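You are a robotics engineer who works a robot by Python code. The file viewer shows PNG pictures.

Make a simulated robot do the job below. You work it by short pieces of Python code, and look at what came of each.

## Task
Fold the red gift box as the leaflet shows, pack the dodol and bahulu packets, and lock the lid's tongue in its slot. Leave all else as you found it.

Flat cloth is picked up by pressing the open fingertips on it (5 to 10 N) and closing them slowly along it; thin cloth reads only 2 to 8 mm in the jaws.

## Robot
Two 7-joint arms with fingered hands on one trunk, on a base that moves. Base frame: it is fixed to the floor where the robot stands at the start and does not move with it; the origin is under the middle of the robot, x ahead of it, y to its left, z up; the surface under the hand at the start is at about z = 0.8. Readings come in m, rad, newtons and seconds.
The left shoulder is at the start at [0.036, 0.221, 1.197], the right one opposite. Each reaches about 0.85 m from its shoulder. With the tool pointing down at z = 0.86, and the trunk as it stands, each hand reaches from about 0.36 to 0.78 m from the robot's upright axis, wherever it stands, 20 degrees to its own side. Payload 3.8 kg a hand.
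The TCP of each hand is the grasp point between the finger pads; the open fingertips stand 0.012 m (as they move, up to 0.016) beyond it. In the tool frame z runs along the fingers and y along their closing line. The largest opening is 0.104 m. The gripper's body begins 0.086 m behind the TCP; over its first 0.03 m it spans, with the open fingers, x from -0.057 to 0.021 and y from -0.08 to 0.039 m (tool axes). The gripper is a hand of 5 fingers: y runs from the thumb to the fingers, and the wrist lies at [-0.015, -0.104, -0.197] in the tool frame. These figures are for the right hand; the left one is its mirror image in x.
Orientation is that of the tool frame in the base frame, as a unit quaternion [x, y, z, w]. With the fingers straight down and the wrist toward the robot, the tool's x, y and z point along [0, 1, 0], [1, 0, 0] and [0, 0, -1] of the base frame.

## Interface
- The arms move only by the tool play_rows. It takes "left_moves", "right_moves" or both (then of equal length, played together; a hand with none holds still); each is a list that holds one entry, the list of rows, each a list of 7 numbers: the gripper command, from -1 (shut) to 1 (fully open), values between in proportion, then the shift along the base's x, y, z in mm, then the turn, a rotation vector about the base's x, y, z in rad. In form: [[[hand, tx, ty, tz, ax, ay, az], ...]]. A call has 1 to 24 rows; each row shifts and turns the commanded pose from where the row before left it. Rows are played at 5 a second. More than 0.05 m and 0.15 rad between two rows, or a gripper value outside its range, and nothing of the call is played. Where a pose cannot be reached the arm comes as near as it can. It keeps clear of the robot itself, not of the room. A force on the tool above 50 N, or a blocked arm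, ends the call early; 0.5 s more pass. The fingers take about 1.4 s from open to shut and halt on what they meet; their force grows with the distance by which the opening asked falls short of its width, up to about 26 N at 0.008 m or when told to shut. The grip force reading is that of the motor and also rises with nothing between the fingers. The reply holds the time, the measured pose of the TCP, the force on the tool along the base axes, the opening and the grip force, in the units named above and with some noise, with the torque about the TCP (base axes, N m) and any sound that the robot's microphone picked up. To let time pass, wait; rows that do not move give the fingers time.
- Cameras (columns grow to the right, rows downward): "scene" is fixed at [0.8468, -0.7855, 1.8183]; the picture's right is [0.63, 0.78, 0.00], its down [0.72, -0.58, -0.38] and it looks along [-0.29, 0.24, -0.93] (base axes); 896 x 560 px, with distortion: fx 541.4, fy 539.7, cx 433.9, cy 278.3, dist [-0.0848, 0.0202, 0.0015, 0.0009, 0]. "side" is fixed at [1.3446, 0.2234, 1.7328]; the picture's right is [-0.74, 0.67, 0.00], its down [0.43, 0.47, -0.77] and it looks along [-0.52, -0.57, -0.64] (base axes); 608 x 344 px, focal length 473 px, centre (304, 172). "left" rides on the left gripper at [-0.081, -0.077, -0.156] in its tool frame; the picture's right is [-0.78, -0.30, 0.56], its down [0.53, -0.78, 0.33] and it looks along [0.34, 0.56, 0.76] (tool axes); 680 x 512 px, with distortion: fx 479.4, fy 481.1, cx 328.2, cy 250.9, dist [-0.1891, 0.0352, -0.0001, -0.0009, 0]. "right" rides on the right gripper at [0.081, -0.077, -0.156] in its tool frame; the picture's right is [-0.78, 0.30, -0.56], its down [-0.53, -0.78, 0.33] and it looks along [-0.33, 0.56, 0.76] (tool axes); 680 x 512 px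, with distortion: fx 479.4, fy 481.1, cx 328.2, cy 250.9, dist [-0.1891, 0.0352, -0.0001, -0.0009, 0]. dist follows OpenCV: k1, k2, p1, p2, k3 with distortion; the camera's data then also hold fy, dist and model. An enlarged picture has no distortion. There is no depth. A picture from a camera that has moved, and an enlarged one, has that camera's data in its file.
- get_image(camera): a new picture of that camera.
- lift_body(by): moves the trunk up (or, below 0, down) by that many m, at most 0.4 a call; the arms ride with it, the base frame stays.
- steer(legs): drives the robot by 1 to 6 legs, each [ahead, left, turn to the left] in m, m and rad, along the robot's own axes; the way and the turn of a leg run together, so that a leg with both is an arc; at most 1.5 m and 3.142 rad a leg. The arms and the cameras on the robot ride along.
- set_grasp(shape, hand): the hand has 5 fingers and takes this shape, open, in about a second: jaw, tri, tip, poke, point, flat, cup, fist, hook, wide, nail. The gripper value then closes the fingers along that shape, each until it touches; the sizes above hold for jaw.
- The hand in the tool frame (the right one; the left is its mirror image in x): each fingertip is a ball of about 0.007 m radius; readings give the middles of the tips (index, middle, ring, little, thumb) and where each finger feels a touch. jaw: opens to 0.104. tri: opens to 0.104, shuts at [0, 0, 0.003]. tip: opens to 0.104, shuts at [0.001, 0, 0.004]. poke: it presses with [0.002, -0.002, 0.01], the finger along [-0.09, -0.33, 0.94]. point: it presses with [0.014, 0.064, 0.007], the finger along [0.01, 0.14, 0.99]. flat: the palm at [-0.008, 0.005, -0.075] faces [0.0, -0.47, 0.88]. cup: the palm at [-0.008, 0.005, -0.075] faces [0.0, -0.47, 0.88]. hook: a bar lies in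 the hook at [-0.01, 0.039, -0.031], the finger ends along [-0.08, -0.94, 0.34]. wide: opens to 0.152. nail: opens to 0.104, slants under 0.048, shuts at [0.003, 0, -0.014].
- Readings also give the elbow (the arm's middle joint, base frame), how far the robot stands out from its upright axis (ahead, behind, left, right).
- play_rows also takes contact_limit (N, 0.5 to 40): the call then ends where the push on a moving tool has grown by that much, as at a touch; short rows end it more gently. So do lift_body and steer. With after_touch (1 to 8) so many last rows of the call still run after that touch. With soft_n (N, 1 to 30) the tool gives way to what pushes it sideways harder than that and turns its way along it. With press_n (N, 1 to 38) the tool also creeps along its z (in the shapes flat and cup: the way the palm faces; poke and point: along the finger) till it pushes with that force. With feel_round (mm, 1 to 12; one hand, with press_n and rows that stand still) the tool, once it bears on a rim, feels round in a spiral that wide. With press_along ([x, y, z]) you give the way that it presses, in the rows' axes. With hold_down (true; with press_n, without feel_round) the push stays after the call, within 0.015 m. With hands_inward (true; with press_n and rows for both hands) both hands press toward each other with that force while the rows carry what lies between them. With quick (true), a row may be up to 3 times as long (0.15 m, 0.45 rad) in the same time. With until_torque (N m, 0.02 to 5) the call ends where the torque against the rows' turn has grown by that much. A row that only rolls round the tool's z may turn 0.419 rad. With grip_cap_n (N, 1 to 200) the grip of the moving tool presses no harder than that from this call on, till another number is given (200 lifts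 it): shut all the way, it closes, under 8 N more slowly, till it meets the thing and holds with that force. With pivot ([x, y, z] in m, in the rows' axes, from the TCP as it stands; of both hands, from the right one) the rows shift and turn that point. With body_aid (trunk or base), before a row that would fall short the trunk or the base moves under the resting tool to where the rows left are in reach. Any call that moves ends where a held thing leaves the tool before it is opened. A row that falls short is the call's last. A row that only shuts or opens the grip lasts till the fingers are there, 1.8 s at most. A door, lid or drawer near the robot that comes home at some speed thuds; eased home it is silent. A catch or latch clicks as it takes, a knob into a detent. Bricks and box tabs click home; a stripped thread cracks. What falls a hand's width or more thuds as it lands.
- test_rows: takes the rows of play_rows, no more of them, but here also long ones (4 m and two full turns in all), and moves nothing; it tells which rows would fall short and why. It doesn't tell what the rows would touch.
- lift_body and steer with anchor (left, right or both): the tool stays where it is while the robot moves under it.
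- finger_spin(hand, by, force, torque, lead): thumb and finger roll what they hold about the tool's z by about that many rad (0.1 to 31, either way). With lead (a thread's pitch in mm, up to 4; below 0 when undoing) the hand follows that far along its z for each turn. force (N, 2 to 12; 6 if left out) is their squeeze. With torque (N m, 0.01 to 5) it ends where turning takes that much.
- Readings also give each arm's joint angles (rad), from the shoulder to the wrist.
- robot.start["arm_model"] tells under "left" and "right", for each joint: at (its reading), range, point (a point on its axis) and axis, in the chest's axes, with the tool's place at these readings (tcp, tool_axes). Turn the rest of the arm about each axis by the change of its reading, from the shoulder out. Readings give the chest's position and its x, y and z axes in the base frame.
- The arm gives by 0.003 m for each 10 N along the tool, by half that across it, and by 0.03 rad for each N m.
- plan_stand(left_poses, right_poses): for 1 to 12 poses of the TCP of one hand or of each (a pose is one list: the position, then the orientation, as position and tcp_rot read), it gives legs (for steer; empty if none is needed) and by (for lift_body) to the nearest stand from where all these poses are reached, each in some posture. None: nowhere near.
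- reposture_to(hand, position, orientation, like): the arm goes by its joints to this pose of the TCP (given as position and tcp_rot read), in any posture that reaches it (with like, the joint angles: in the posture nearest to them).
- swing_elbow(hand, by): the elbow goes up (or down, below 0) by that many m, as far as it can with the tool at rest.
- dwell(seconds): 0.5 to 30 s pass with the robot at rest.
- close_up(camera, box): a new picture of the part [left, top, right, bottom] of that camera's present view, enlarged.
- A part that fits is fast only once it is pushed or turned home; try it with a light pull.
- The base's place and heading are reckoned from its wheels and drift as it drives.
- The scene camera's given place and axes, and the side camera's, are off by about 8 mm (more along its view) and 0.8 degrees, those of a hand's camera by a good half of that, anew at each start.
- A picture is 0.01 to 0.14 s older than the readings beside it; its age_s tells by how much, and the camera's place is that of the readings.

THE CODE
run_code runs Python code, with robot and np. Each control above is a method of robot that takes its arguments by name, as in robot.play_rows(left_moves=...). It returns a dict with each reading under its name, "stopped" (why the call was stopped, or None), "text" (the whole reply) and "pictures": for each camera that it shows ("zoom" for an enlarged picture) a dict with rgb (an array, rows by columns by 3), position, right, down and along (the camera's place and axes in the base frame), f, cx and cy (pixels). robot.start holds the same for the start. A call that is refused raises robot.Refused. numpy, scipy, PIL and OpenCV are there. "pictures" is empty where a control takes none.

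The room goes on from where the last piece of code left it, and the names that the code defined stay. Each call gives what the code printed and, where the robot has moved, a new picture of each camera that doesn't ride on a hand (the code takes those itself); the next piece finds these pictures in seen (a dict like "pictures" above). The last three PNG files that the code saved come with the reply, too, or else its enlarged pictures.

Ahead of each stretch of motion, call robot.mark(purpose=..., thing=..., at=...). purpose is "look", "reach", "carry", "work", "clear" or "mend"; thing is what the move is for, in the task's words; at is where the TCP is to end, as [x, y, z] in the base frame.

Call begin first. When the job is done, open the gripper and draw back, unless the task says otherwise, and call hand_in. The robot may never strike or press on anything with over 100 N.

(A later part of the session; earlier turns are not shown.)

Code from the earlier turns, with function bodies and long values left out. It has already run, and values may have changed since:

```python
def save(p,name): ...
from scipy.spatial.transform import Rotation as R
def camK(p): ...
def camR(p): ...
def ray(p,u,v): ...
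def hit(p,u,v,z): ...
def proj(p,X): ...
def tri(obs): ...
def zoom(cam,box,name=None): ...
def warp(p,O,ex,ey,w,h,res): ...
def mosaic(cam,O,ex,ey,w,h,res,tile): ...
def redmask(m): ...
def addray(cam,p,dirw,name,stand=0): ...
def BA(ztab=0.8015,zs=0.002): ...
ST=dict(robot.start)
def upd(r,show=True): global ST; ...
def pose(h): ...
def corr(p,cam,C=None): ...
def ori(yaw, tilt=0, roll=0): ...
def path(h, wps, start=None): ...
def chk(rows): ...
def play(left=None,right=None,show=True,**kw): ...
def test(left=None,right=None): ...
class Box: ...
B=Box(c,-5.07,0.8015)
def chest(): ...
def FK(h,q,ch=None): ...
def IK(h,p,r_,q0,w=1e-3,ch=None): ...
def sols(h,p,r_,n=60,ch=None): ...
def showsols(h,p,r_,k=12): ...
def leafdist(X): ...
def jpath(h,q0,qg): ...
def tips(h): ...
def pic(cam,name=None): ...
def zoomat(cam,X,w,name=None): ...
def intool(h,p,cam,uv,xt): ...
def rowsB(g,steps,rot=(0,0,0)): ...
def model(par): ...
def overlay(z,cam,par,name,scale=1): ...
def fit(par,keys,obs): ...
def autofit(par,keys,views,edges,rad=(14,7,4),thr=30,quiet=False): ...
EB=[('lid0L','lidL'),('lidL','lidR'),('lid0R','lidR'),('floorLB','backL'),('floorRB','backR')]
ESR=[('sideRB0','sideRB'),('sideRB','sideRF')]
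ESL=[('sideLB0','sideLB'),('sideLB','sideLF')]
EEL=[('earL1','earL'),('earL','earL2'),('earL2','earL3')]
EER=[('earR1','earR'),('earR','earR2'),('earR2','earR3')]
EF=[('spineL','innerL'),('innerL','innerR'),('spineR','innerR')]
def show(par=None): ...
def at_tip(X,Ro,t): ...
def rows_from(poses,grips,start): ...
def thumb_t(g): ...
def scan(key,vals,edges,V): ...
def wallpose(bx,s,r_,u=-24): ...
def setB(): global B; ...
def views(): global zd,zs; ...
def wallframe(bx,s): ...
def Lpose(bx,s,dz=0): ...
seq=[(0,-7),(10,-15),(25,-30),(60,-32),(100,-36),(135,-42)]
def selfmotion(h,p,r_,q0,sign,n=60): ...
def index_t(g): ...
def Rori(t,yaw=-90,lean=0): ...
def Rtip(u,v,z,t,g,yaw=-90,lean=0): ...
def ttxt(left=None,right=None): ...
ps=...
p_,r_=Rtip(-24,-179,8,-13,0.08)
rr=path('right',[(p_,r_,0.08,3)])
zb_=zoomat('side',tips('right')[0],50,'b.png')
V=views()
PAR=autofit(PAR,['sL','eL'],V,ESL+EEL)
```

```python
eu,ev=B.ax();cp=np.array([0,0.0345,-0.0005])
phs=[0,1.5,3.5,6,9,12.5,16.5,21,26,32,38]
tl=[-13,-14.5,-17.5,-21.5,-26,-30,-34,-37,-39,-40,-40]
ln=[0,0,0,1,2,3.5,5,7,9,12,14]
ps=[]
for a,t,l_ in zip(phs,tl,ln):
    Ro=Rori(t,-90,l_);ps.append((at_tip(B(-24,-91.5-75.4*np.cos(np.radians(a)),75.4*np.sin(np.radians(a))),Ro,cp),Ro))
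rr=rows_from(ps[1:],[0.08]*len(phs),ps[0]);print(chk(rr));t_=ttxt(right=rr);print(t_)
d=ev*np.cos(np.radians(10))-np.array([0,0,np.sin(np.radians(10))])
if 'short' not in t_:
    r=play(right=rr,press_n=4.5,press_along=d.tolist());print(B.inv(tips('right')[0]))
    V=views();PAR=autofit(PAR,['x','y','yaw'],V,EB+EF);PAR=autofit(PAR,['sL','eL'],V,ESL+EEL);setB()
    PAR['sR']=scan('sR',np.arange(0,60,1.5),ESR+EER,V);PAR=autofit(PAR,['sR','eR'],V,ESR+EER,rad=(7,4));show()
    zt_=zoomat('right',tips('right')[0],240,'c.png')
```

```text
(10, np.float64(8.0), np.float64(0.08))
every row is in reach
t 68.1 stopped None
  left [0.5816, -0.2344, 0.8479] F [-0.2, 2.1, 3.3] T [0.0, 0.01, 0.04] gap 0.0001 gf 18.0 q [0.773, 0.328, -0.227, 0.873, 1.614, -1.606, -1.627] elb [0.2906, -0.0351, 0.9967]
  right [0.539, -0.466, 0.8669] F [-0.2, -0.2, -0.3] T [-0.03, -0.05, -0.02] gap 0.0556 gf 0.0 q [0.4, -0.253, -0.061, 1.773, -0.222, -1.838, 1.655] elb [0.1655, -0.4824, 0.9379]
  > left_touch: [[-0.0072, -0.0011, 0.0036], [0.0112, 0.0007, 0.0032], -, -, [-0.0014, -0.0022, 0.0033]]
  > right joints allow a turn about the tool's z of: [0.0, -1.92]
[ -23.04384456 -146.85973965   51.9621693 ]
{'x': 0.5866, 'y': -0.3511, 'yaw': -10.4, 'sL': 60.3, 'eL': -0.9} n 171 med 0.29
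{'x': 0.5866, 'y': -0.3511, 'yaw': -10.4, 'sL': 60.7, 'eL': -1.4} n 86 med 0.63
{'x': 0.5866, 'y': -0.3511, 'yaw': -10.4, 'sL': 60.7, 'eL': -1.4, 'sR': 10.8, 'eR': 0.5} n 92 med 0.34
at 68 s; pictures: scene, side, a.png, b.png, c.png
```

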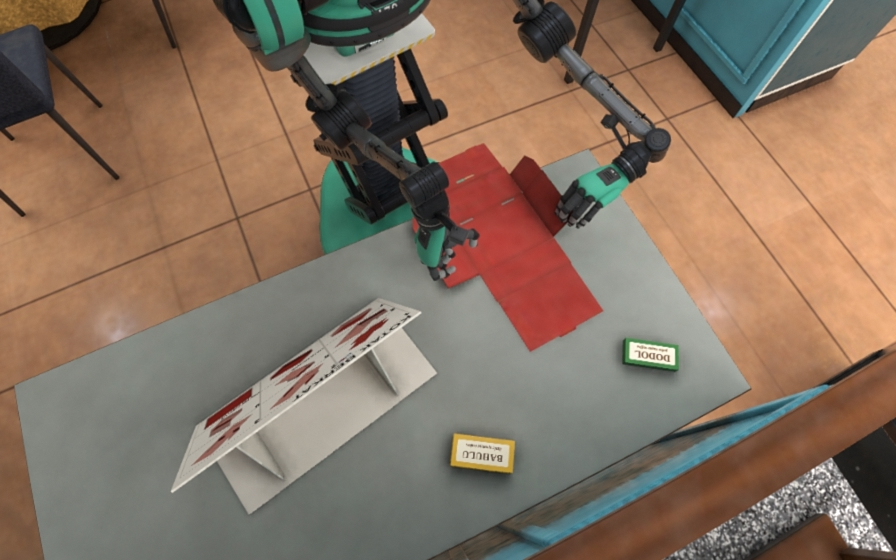

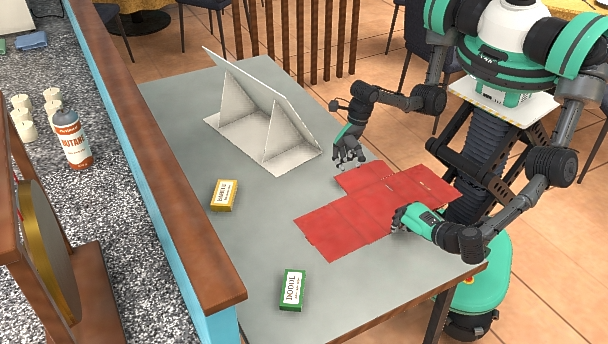

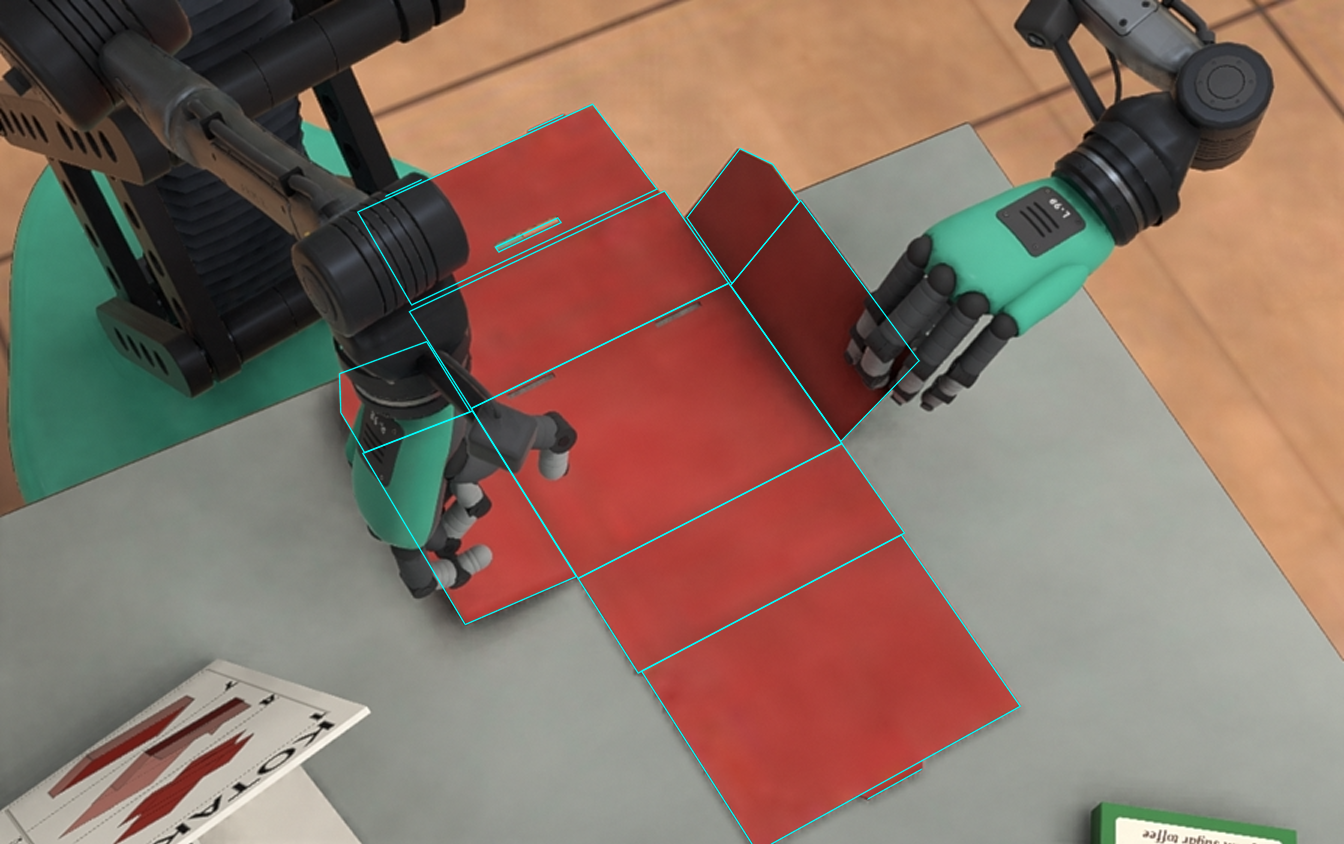

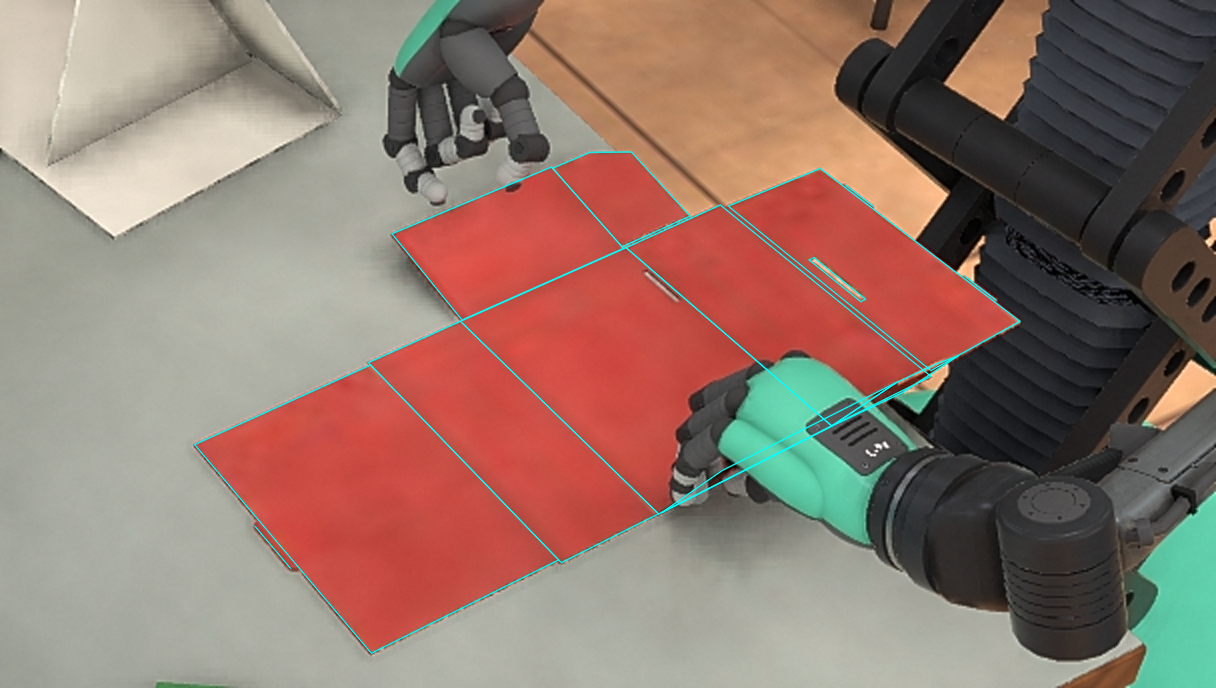

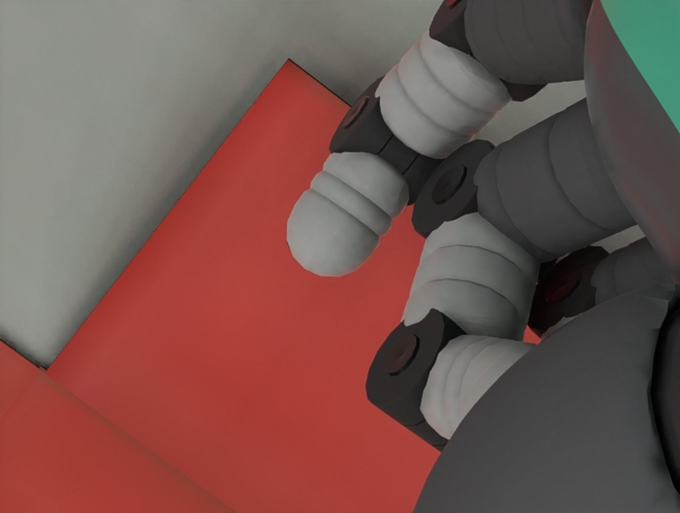

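```python
eu,ev=B.ax()
def Rpol(a,r_,t,ln,yw=-90,u=-26): return Rtip(u,-91.5-r_*np.cos(np.radians(a)),r_*np.sin(np.radians(a)),t,0.08,yw,ln)
w1=Rtip(-26,-172,34,-36,0.08,-90,8);w2=Rtip(-26,-179,12,-30,0.08,-90,4);w3=Rtip(-26,-173,7.5,-28,0.08,-90,3);w4=Rtip(-26,-161,7.5,-28,0.08,-90,3)
rr=path('right',[(*w1,0.08,2),(*w2,0.08,2),(*w3,0.08,1),(*w4,0.08,2)])
sch=[(14,69,-30,6,-90),(24,68,-32,10,-90),(36,67,-33,15,-90),(48,66,-34,19,-89),(60,65.5,-34,22,-87)]
ps=[Rpol(*s) for s in sch];rr+=rows_from(ps,[0.08]*9,w4);print(chk(rr));t_=ttxt(right=rr);print(t_)
robot.mark(purpose='work',thing='right side flap of the red gift box',at=ps[-1][0].tolist())
if 'short' not in t_:
    r=play(right=rr);print(B.inv(tips('right')[0]))
    V=views();PAR=autofit(PAR,['x','y','yaw'],V,EB+EF);PAR=autofit(PAR,['sL','eL'],V,ESL+EEL);setB()
    PAR['sR']=scan('sR',np.arange(0,80,1.5),ESR+EER,V);PAR=autofit(PAR,['sR','eR'],V,ESR+EER,rad=(7,4));show()
    zt_=zoomat('right',tips('right')[0],300,'c.png')
```

```text
(12, np.float64(15.7), np.float64(0.089))
every row is in reach
t 71.0 stopped None
  left [0.5808, -0.2336, 0.8486] F [0.4, 1.7, 3.5] T [0.01, 0.0, -0.04] gap 0.0001 gf 18.5 q [0.775, 0.328, -0.227, 0.874, 1.614, -1.606, -1.625] elb [0.2906, -0.0351, 0.9967]
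  right [0.5328, -0.437, 0.8713] F [0.3, -1.2, 0.0] T [-0.02, 0.04, 0.0] gap 0.0562 gf 0.0 q [0.515, 0.218, -0.581, 1.84, 0.134, -1.805, 2.213] elb [0.179, -0.6087, 0.9428]
  > left_touch: [[-0.0077, -0.0011, 0.0038], [0.0107, 0.0006, 0.0031], [0.0209, -0.0001, 0.0], -, [-0.0013, -0.002, 0.0024]]
  > right_touch: [[0.0004, 0.0295, -0.0071], [-0.0131, 0.023, -0.0229], -, -, -]
  > right joints allow a turn about the tool's z of: [0.873, -6.283]
[ -28.68080242 -125.48341845   58.2157634 ]
{'x': 0.5857, 'y': -0.35, 'yaw': -11.0, 'sL': 60.7, 'eL': -1.4, 'sR': 10.8, 'eR': 0.5} n 168 med 0.29
{'x': 0.5857, 'y': -0.35, 'yaw': -11.0, 'sL': 61.8, 'eL': 0.4, 'sR': 10.8, 'eR': 0.5} n 70 med 0.25
{'x': 0.5857, 'y': -0.35, 'yaw': -11.0, 'sL': 61.8, 'eL': 0.4, 'sR': 65.2, 'eR': 1.9} n 91 med 1.23
at 71 s; pictures: scene, side, a.png, b.png, c.png
```

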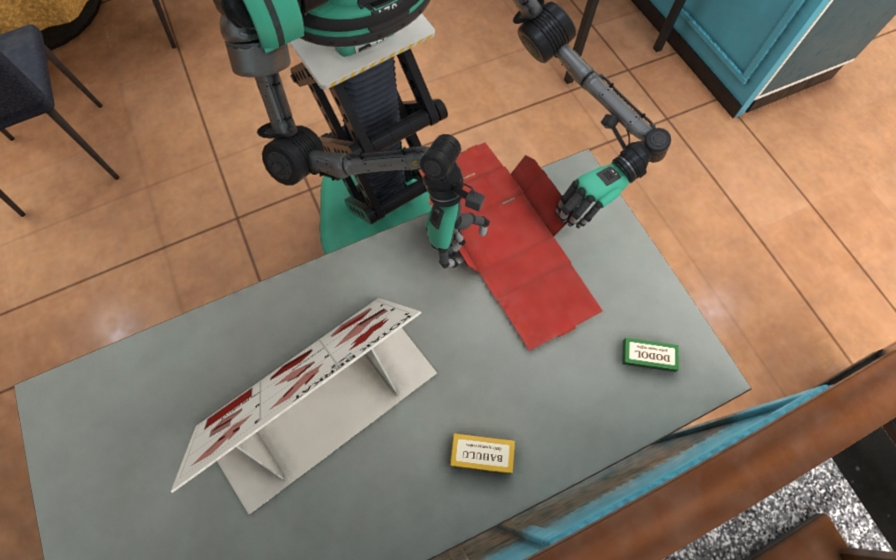

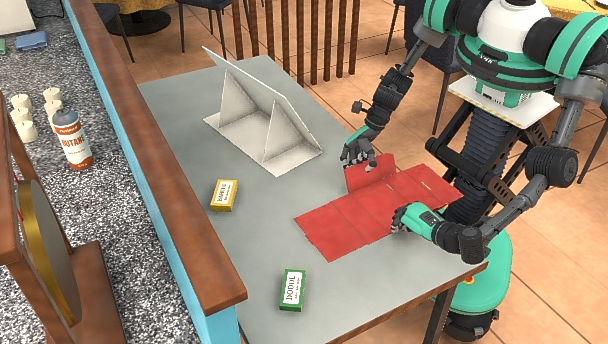

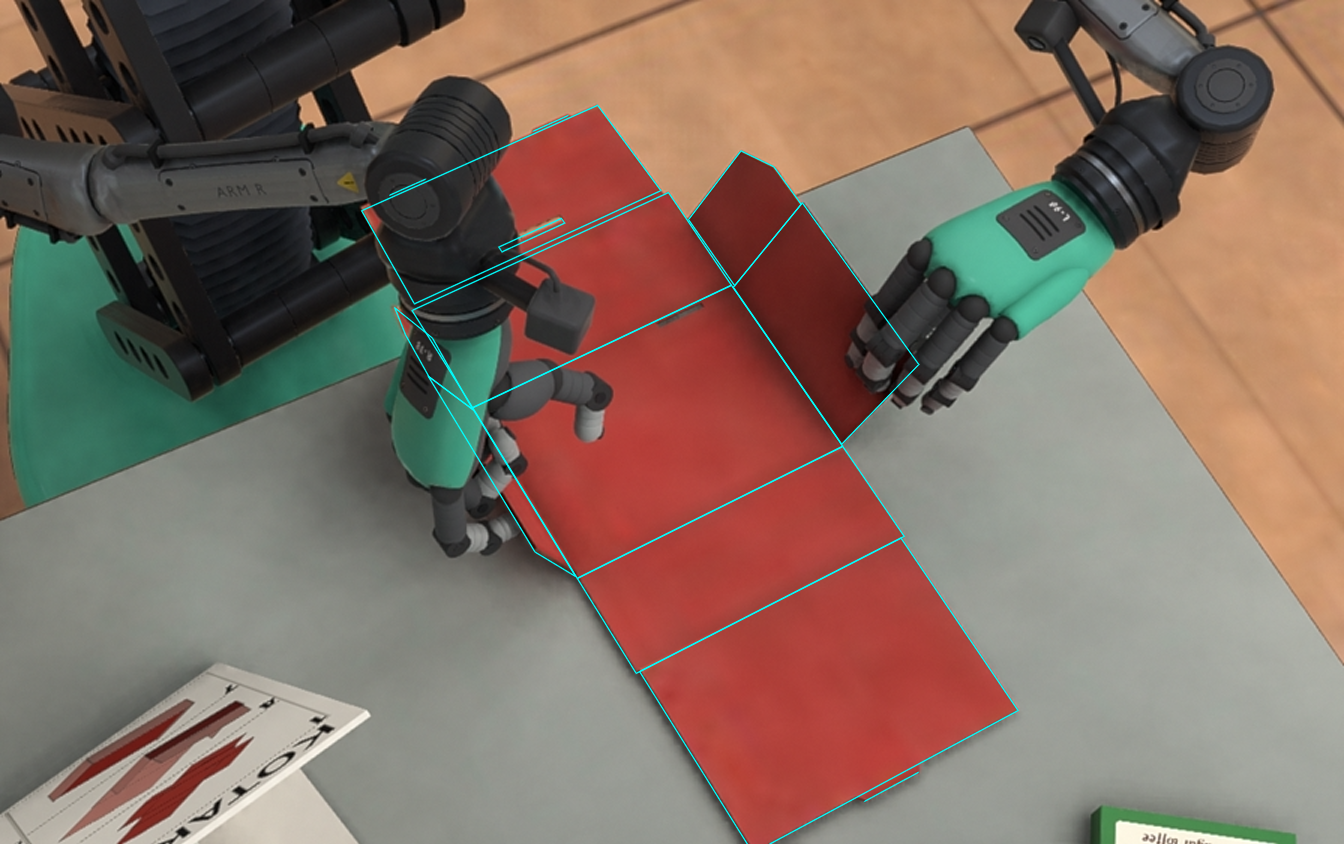

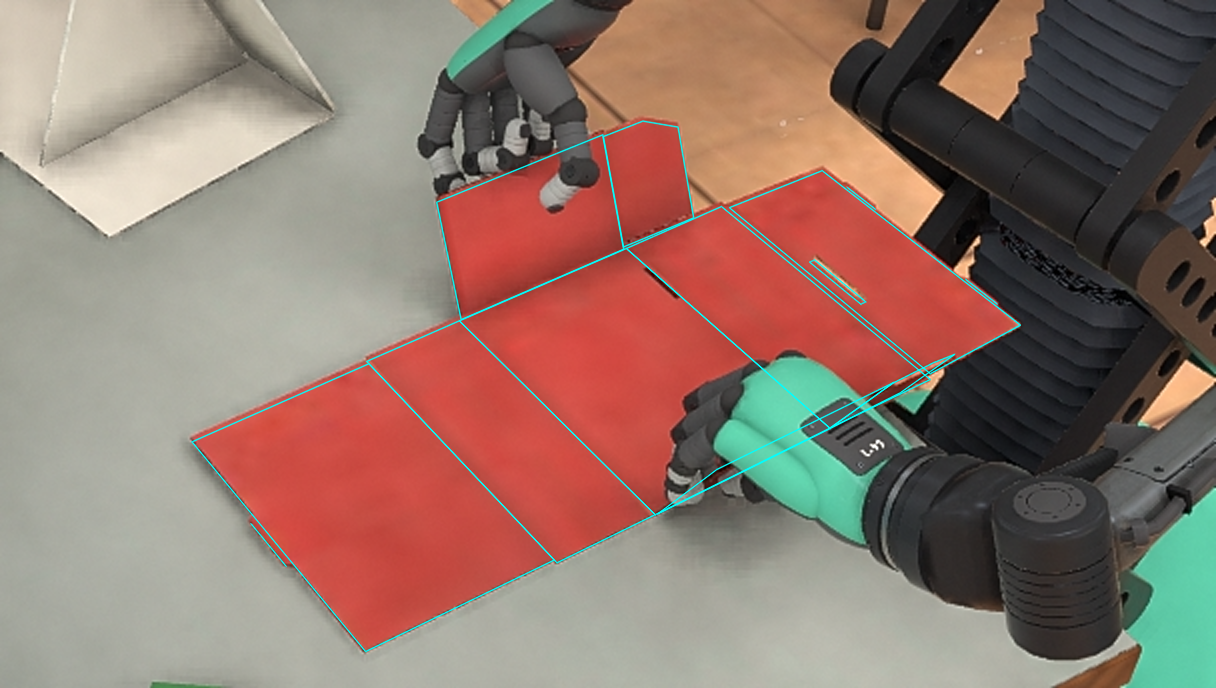

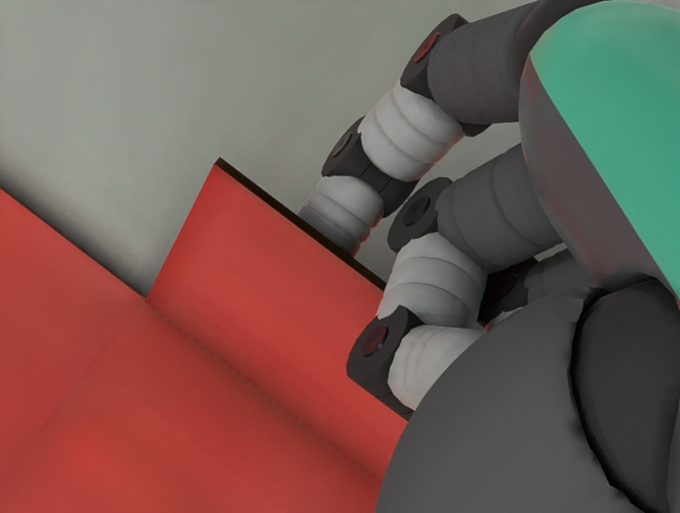

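```python
def capsules(h,shape,g):
    I=lambda tab:np.array([np.interp(g,[t[0] for t in tab],[t[1][k] for t in tab]) for k in range(3)])
    C=[]
    def fing(n,pts,rs):
        for k in range(len(pts)-1): C.append((n+str(k),np.array(pts[k],float),np.array(pts[k+1],float),rs[k]))
    if shape=='nail':
        it=I([(-1,(0,7,-14.2)),(-0.4,(0,23,-14.2)),(0.08,(0,34.2,-7.5)),(1,(0,58.6,3))]);idp=I([(-1,(0,22,-21)),(-0.4,(0,38,-22)),(0.08,(1,46.5,-18)),(1,(2,57,-13))]);ip=I([(-1,(3,42,-33)),(-0.4,(3,53,-41)),(0.08,(3,57,-40)),(1,(5,51,-36))])
        tt=I([(-1,(0,-8,-15)),(-0.4,(0,-23.2,-15.3)),(0.08,(0,-35.3,-9.4)),(1,(0,-59.2,2))]);ti=I([(-1,(0,-30,-21)),(-0.4,(0,-45,-22)),(0.08,(0,-55,-24)),(1,(0,-60,-22))]);tm=I([(-1,(0,-41,-54)),(-0.4,(0,-47,-56)),(0.08,(0,-50,-58)),(1,(0,-48,-56))])
        fing('idx',[it,idp,ip,(10,27,-76)],[7.5,8.5,9.5])
        fing('mid',[(-9,-3,-47),(-9,4,-32),(-9,30,-33),(-9,29,-78)],[8,9,9.5]);fing('ring',[(-24.5,-7,-55.6),(-25,0,-41),(-26,26,-40),(-27,27,-82)],[8,9,9.5]);fing('lit',[(-37,-8,-62),(-39,-2,-48),(-42,18,-50),(-44,21,-88)],[7.5,8,8.5])
    else:
        y=I([(-1,(7,0,0)),(1,(59,0,0))])[0];k=(y-7)/52
        tt=np.array([0,-y-1,2.5]);ti=np.array([0,-y-1-9*(1-k),-21]);tm=np.array([0,-33-15*k,-53])
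        fing('idx',[(6,y,3.5),(7,y+5-7*k,-12),(8,y+13-21*k,-34),(10,27,-76)],[7.5,8.5,9.5])
        fing('mid',[(-11,y,4),(-11,y+8-4*k,-11),(-10,y+24-22*k,-31),(-9,29,-78)],[7.5,8.5,9.5])
        fing('ring',[(-27.5,y+1,0),(-27,y+7-6*k,-15),(-27,y+18-22*k,-37),(-27,27,-82)],[7.5,8.5,9.5])
        fing('lit',[(-42.5,y,-12-7*k),(-43,y+4-7*k,-27-5*k),(-43,y+9-19*k,-48),(-44,21,-88)],[7,8,8.5])
    fing('thb',[tt,ti,tm,(0,-28,-100)],[8,10,16])
    for x,y0,z0 in((8,24,-82),(-12,25,-85),(-30,22,-88),(-44,17,-93)): C.append(('palm',np.array([x,y0,z0],float),np.array([-15+(x+15)*0.6,-40,-130.]),13))
    C.append(('wrist',np.array([-15,-55,-135.]),np.array([-15,-104,-197.]),36));C.append(('cam',np.array([81,-77,-156.]),np.array([86,-85,-167.]),22));C.append(('cam',np.array([81,-77,-156.]),np.array([0,-70,-152.]),8))
    if h=='left': C=[(n,a*[-1,1,1],b*[-1,1,1],r_) for n,a,b,r_ in C]
    return C
def handpts(h,shape,g,p,Ro):
    X=[];rs=[];ns=[]
    for n,a,b,r_ in capsules(h,shape,g):
        for t in np.linspace(0,1,max(3,int(np.linalg.norm(b-a)/5))): X.append(a+t*(b-a));rs.append(r_);ns.append(n)
    return np.array(p)+Ro.apply(np.array(X)/1000),np.array(rs),np.array(ns)
PANELS={'sideL':['sideLB0','sideLB','sideLF','sideLF0'],'sideR':['sideRB0','sideRB','sideRF','sideRF0'],'earL':['earL0','earL1','earL','earL2','earL3'],'earR':['earR0','earR1','earR','earR2','earR3'],
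 'front':['floorLF','frontL','frontR','floorRF'],'inner':['spineL','innerL','innerR','spineR'],'back':['floorLB','backL','backR','floorRB'],'lid':['lid0L','lidL','lidR','lid0R']}
def polydist(X,Q):
    n=np.cross(Q[1]-Q[0],Q[2]-Q[1]);n/=np.linalg.norm(n);h=(X-Q[0])@n;ins=np.ones(len(X),bool);de=np.full(len(X),9.)
    for a,b in zip(Q,np.roll(Q,-1,0)):
        ins&=np.cross(b-a,X-a)@n>=0;t=np.clip((X-a)@(b-a)/((b-a)@(b-a)),0,1);de=np.minimum(de,np.linalg.norm(X-a-t[:,None]*(b-a),axis=1))
    return np.where(ins,np.abs(h),de)
def rmodel(par):
    p=dict(par);p['x']-=0.0033;p['y']-=0.0024;p['z']=0.8015;return model(p)[0]
def clear(h,shape,g,p,Ro,par,lim=8,other=None):
    X,rs,ns=handpts(h,shape,g,p,Ro);N=rmodel(par);out=[]
    def add(k,d):
        for n in sorted(set(ns[d<lim])): out.append(f'{n}-{k}:{d[ns==n].min():.0f}')
    for k,v in PANELS.items(): add(k,polydist(X,np.array([N[a] for a in v]))*1000-rs-0.75)
    e=(0.4933+(X[:,1]+0.0393)*0.248-0.003-X[:,0])*0.97
    add('table',np.hypot(np.maximum(e,0),np.maximum(X[:,2]-0.8,0))*1000-rs)
    add('leaflet',leafdist(X)*1000-rs-15)
    if other is not None:
        Y,r2,n2=handpts(*other);add('other',(np.linalg.norm(X[:,None]-Y[None],axis=2)*1000-r2[None]).min(1)-rs-10)
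    return ' '.join(out)
LH=lambda:('left','jaw',-1,*pose('left'))
print(clear('right','nail',0.08,*pose('right'),PAR,other=LH()))
eu,ev=B.ax()
sch=[(73,67,-34,22,-85),(86,67,-35,22,-83),(99,67,-36,22,-80),(111,66,-38,22,-78),(122,65,-40,22,-76),(130,64,-42,22,-75),(134,64,-42,22,-75),(134,64,-42,22,-75),
     (120,65,-41,22,-75),(100,68,-39,24,-75),(78,72,-37,26,-75),(56,76,-35,28,-75),(40,82,-34,30,-75)]
ps=[Rpol(*s,u=-28) for s in sch]
for s,(p_,r_) in zip(sch,ps): print(s[0],clear('right','nail',0.08,p_,r_,dict(PAR,sR=max(s[0]+6.5,54)),other=LH()))
rr=rows_from(ps,[0.08]*len(ps),pose('right'));print(chk(rr),ttxt(right=rr))
```

```text
idx0-sideR:-2 mid1-sideR:4 mid2-sideR:6 ring1-sideR:7 ring2-sideR:8
73 idx0-sideR:-1 mid1-sideR:6
86 idx0-sideR:-1
99 idx0-sideR:-1
111 idx0-sideR:-1
122 idx0-sideR:-1
130 idx0-sideR:-1
134 idx0-sideR:-1
134 idx0-sideR:-1
120 idx0-sideR:-1
100 idx0-sideR:-1
78 idx0-sideR:-0
56 idx0-sideR:0
40 
(13, np.float64(28.5), np.float64(0.055)) every row is in reach
at 71 s; pictures: scene, side
```

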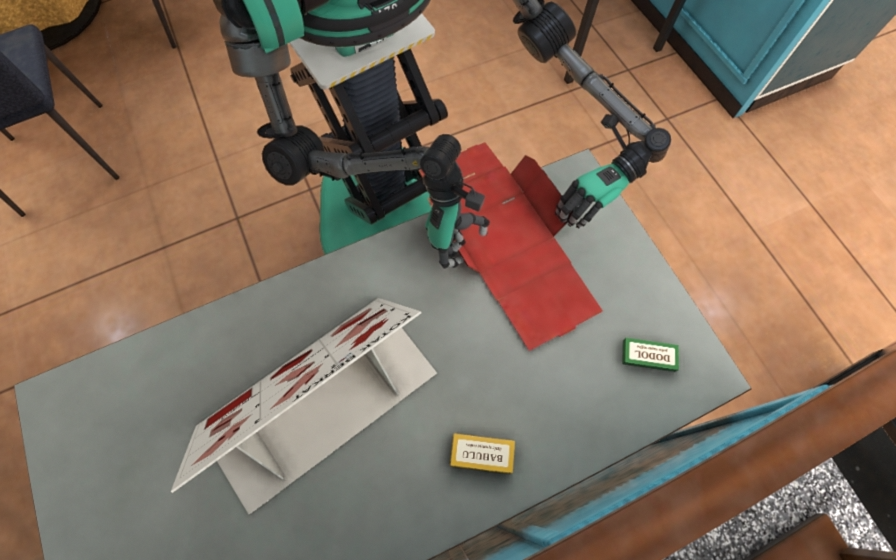

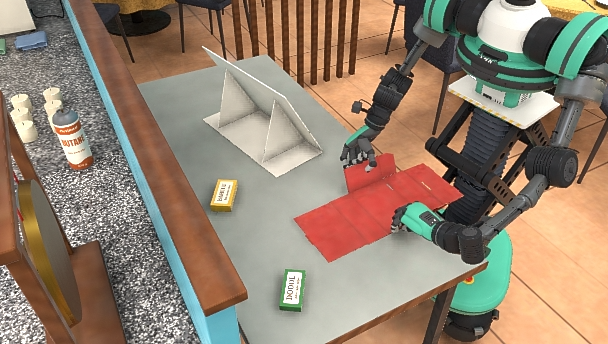

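```python
robot.mark(purpose='work',thing='right side wall of the red gift box',at=ps[6][0].tolist())
r=play(right=rr);print(B.inv(tips('right')[0]))
V=views();PAR=autofit(PAR,['x','y','yaw'],V,EB+EF);PAR=autofit(PAR,['sL','eL'],V,ESL+EEL);setB()
PAR['sR']=scan('sR',np.arange(30,80,1.5),ESR+EER,V);PAR=autofit(PAR,['sR','eR'],V,ESR+EER,rad=(7,4));show()
```

```text
t 74.2 stopped None
  left [0.5811, -0.2355, 0.8477] F [-0.6, 0.1, 2.6] T [-0.02, 0.01, -0.02] gap 0.0001 gf 18.3 q [0.775, 0.326, -0.227, 0.869, 1.613, -1.606, -1.63] elb [0.2905, -0.0406, 1.0018]
  right [0.5182, -0.465, 0.8594] F [-0.4, -0.7, 0.0] T [-0.02, -0.02, -0.01] gap 0.0562 gf 0.0 q [0.489, 0.482, -0.714, 1.977, 0.19, -1.621, 2.192] elb [0.1553, -0.6802, 0.9592]
  > left_touch: [[-0.0076, -0.0008, 0.0039], [0.0106, 0.0005, 0.0033], [0.0211, -0.0007, -0.0011], -, [-0.0011, -0.0017, 0.0036]]
  > right joints allow a turn about the tool's z of: [1.222, -6.283]
[ -27.61448477 -155.96882567   50.80628034]
{'x': 0.5853, 'y': -0.3517, 'yaw': -11.1, 'sL': 61.8, 'eL': 0.4, 'sR': 65.2, 'eR': 1.9} n 172 med 0.29
{'x': 0.5853, 'y': -0.3517, 'yaw': -11.1, 'sL': 56.5, 'eL': 0.3, 'sR': 65.2, 'eR': 1.9} n 92 med 1.22
{'x': 0.5853, 'y': -0.3517, 'yaw': -11.1, 'sL': 56.5, 'eL': 0.3, 'sR': 68.8, 'eR': -0.2} n 73 med 0.33
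at 74 s; pictures: scene, side, a.png, b.png
```

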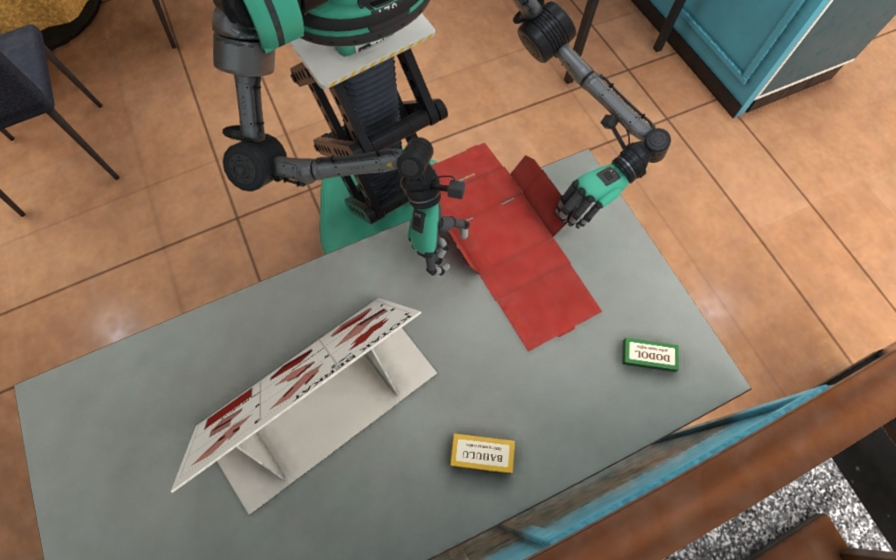

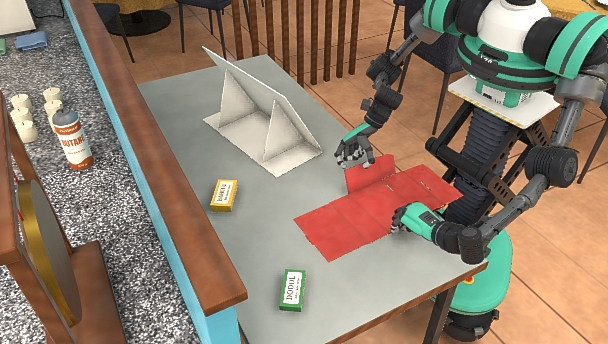

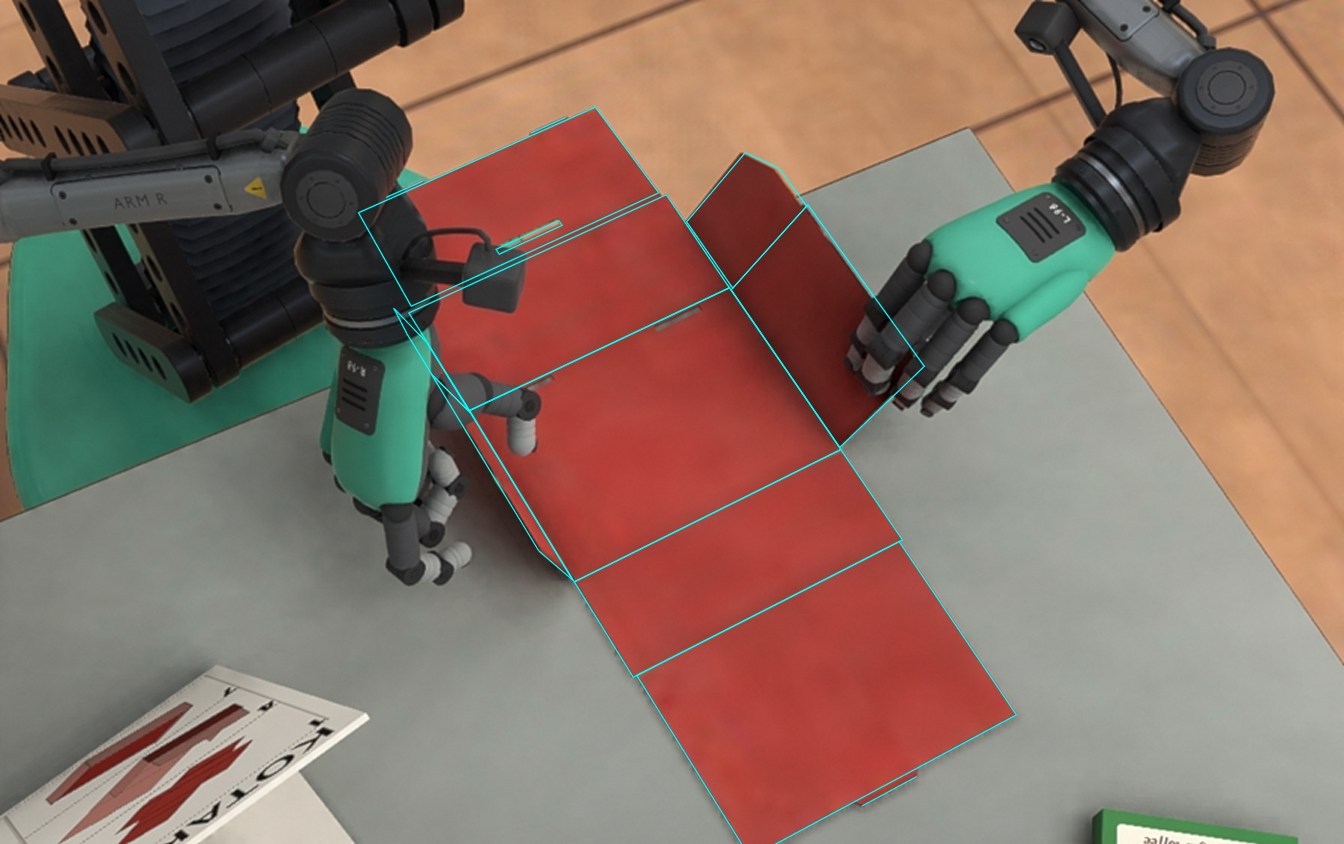

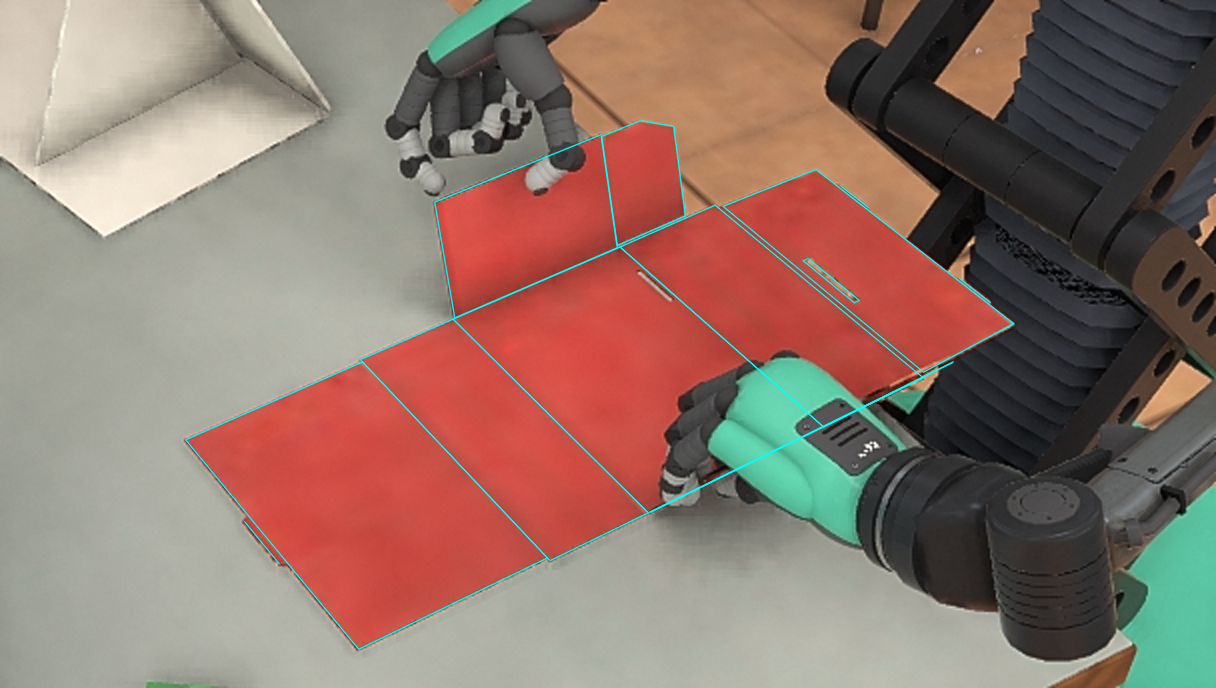

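```python
PAR['sL']=58.5;eu,ev=B.ax()
def Rpol(a,r_,t,ln,yw,g,u=-45): return Rtip(u,-91.5-r_*np.cos(np.radians(a)),r_*np.sin(np.radians(a)),t,g,yw,ln)
sch=[(58,72,-34,28,-75,0.08,-36),(80,68,-35,26,-72,0.08,-44),(102,66,-36,24,-69,0.08,-48),(122,63,-36,22,-66,0.08,-50),(138,61,-33,22,-63,0.08,-50),(150,60,-30,22,-60,0.08,-50),(158,59,-27,22,-60,0.08,-50),(164,58.5,-25,22,-60,0.08,-50),(168,58,-24,22,-60,0.08,-50)]
ps=[Rpol(*s) for s in sch]
for s,(p_,r_) in zip(sch,ps): print(s[0],clear('right','nail',s[5],p_,r_,dict(PAR,sR=max(s[0]+8.5,69)),other=LH()))
rr=rows_from(ps,[s[5] for s in sch],pose('right'));print(chk(rr),ttxt(right=rr))
```

```text
58 idx0-sideR:5 mid1-sideR:8
80 idx0-sideR:2
102 idx0-sideR:2
122 idx0-sideR:1
138 idx0-sideR:1
150 idx0-sideR:1
158 idx0-sideR:0
164 idx0-sideR:0
168 idx0-sideR:0 idx1-sideR:8 idx0-table:6
(9, np.float64(28.0), np.float64(0.074)) every row is in reach
at 74 s; pictures: scene, side
```

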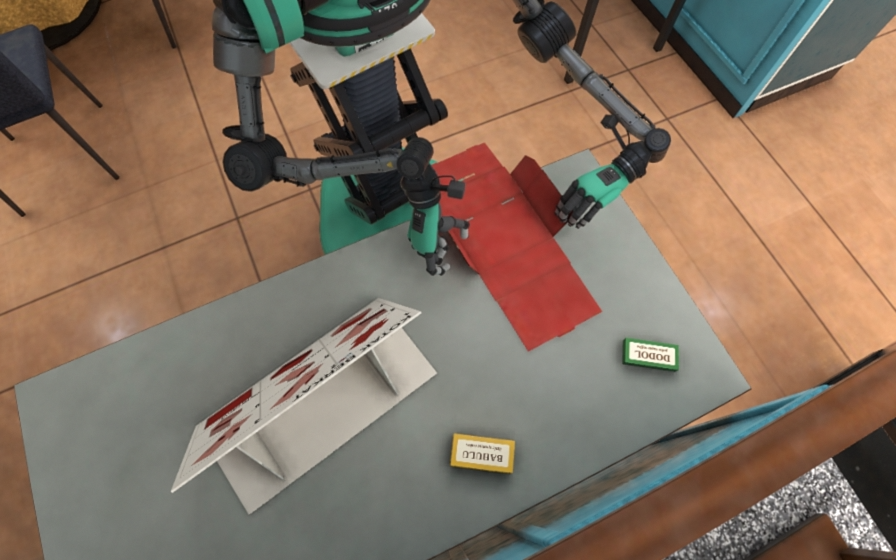

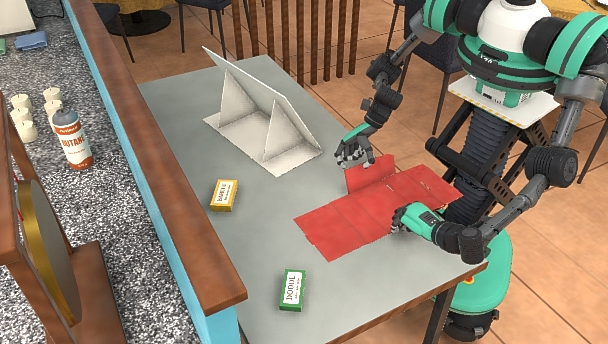

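```python
robot.mark(purpose='work',thing='right side wall of the red gift box (break the crease)',at=ps[-1][0].tolist())
r=play(right=rr[:5],show=False)
r=play(right=rr[5:]+[[0.08,0,0,0,0,0,0]]*2,contact_limit=4);x=B.inv(tips('right')[0]);print(x,np.degrees(np.arctan2(x[2],-91.5-x[1])))
V=views();PAR=autofit(PAR,['x','y','yaw'],V,EB+EF);setB();show(dict(PAR,sR=175))
zt_=zoomat('right',tips('right')[0],400,'c.png')
```

```text
t 77.0 stopped stopped in row 2 (right hand): the force on the tool changed by as much as was asked; the commanded pose now lies on the row's line, as far along as the tool got
  left [0.5809, -0.2355, 0.8478] F [-0.1, -0.2, 1.3] T [-0.01, -0.02, -0.04] gap 0.0001 gf 18.5 q [0.773, 0.328, -0.227, 0.873, 1.613, -1.606, -1.628] elb [0.2889, -0.0376, 0.9974]
  right [0.5124, -0.3561, 0.8437] F [0.2, -2.0, 2.4] T [-0.1, -0.02, -0.01] gap 0.0561 gf 0.1 q [0.679, 0.213, -0.932, 1.737, 0.175, -1.765, 2.105] elb [0.2138, -0.6038, 0.9661]
  > left_touch: [[-0.0075, -0.0013, 0.0036], [0.0108, 0.0005, 0.003], [0.0208, 0.0003, -0.0011], -, [-0.0009, -0.0014, 0.0025]]
  > right_touch: [[0.0031, 0.0328, -0.0002], -, -, -, -]
  > right joints allow a turn about the tool's z of: [1.047, -6.283]
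  > stopped in row 2 (right hand): the force on the tool changed by as much as was asked; the commanded pose now lies on the row's line, as far along as the tool got
[-49.29815609 -44.47197404  38.53823069] 140.66628268265134
{'x': 0.5843, 'y': -0.3516, 'yaw': -11.5, 'sL': 58.5, 'eL': 0.3, 'sR': 68.8, 'eR': -0.2} n 175 med 0.42
at 77 s; pictures: scene, side, a.png, b.png, c.png
```

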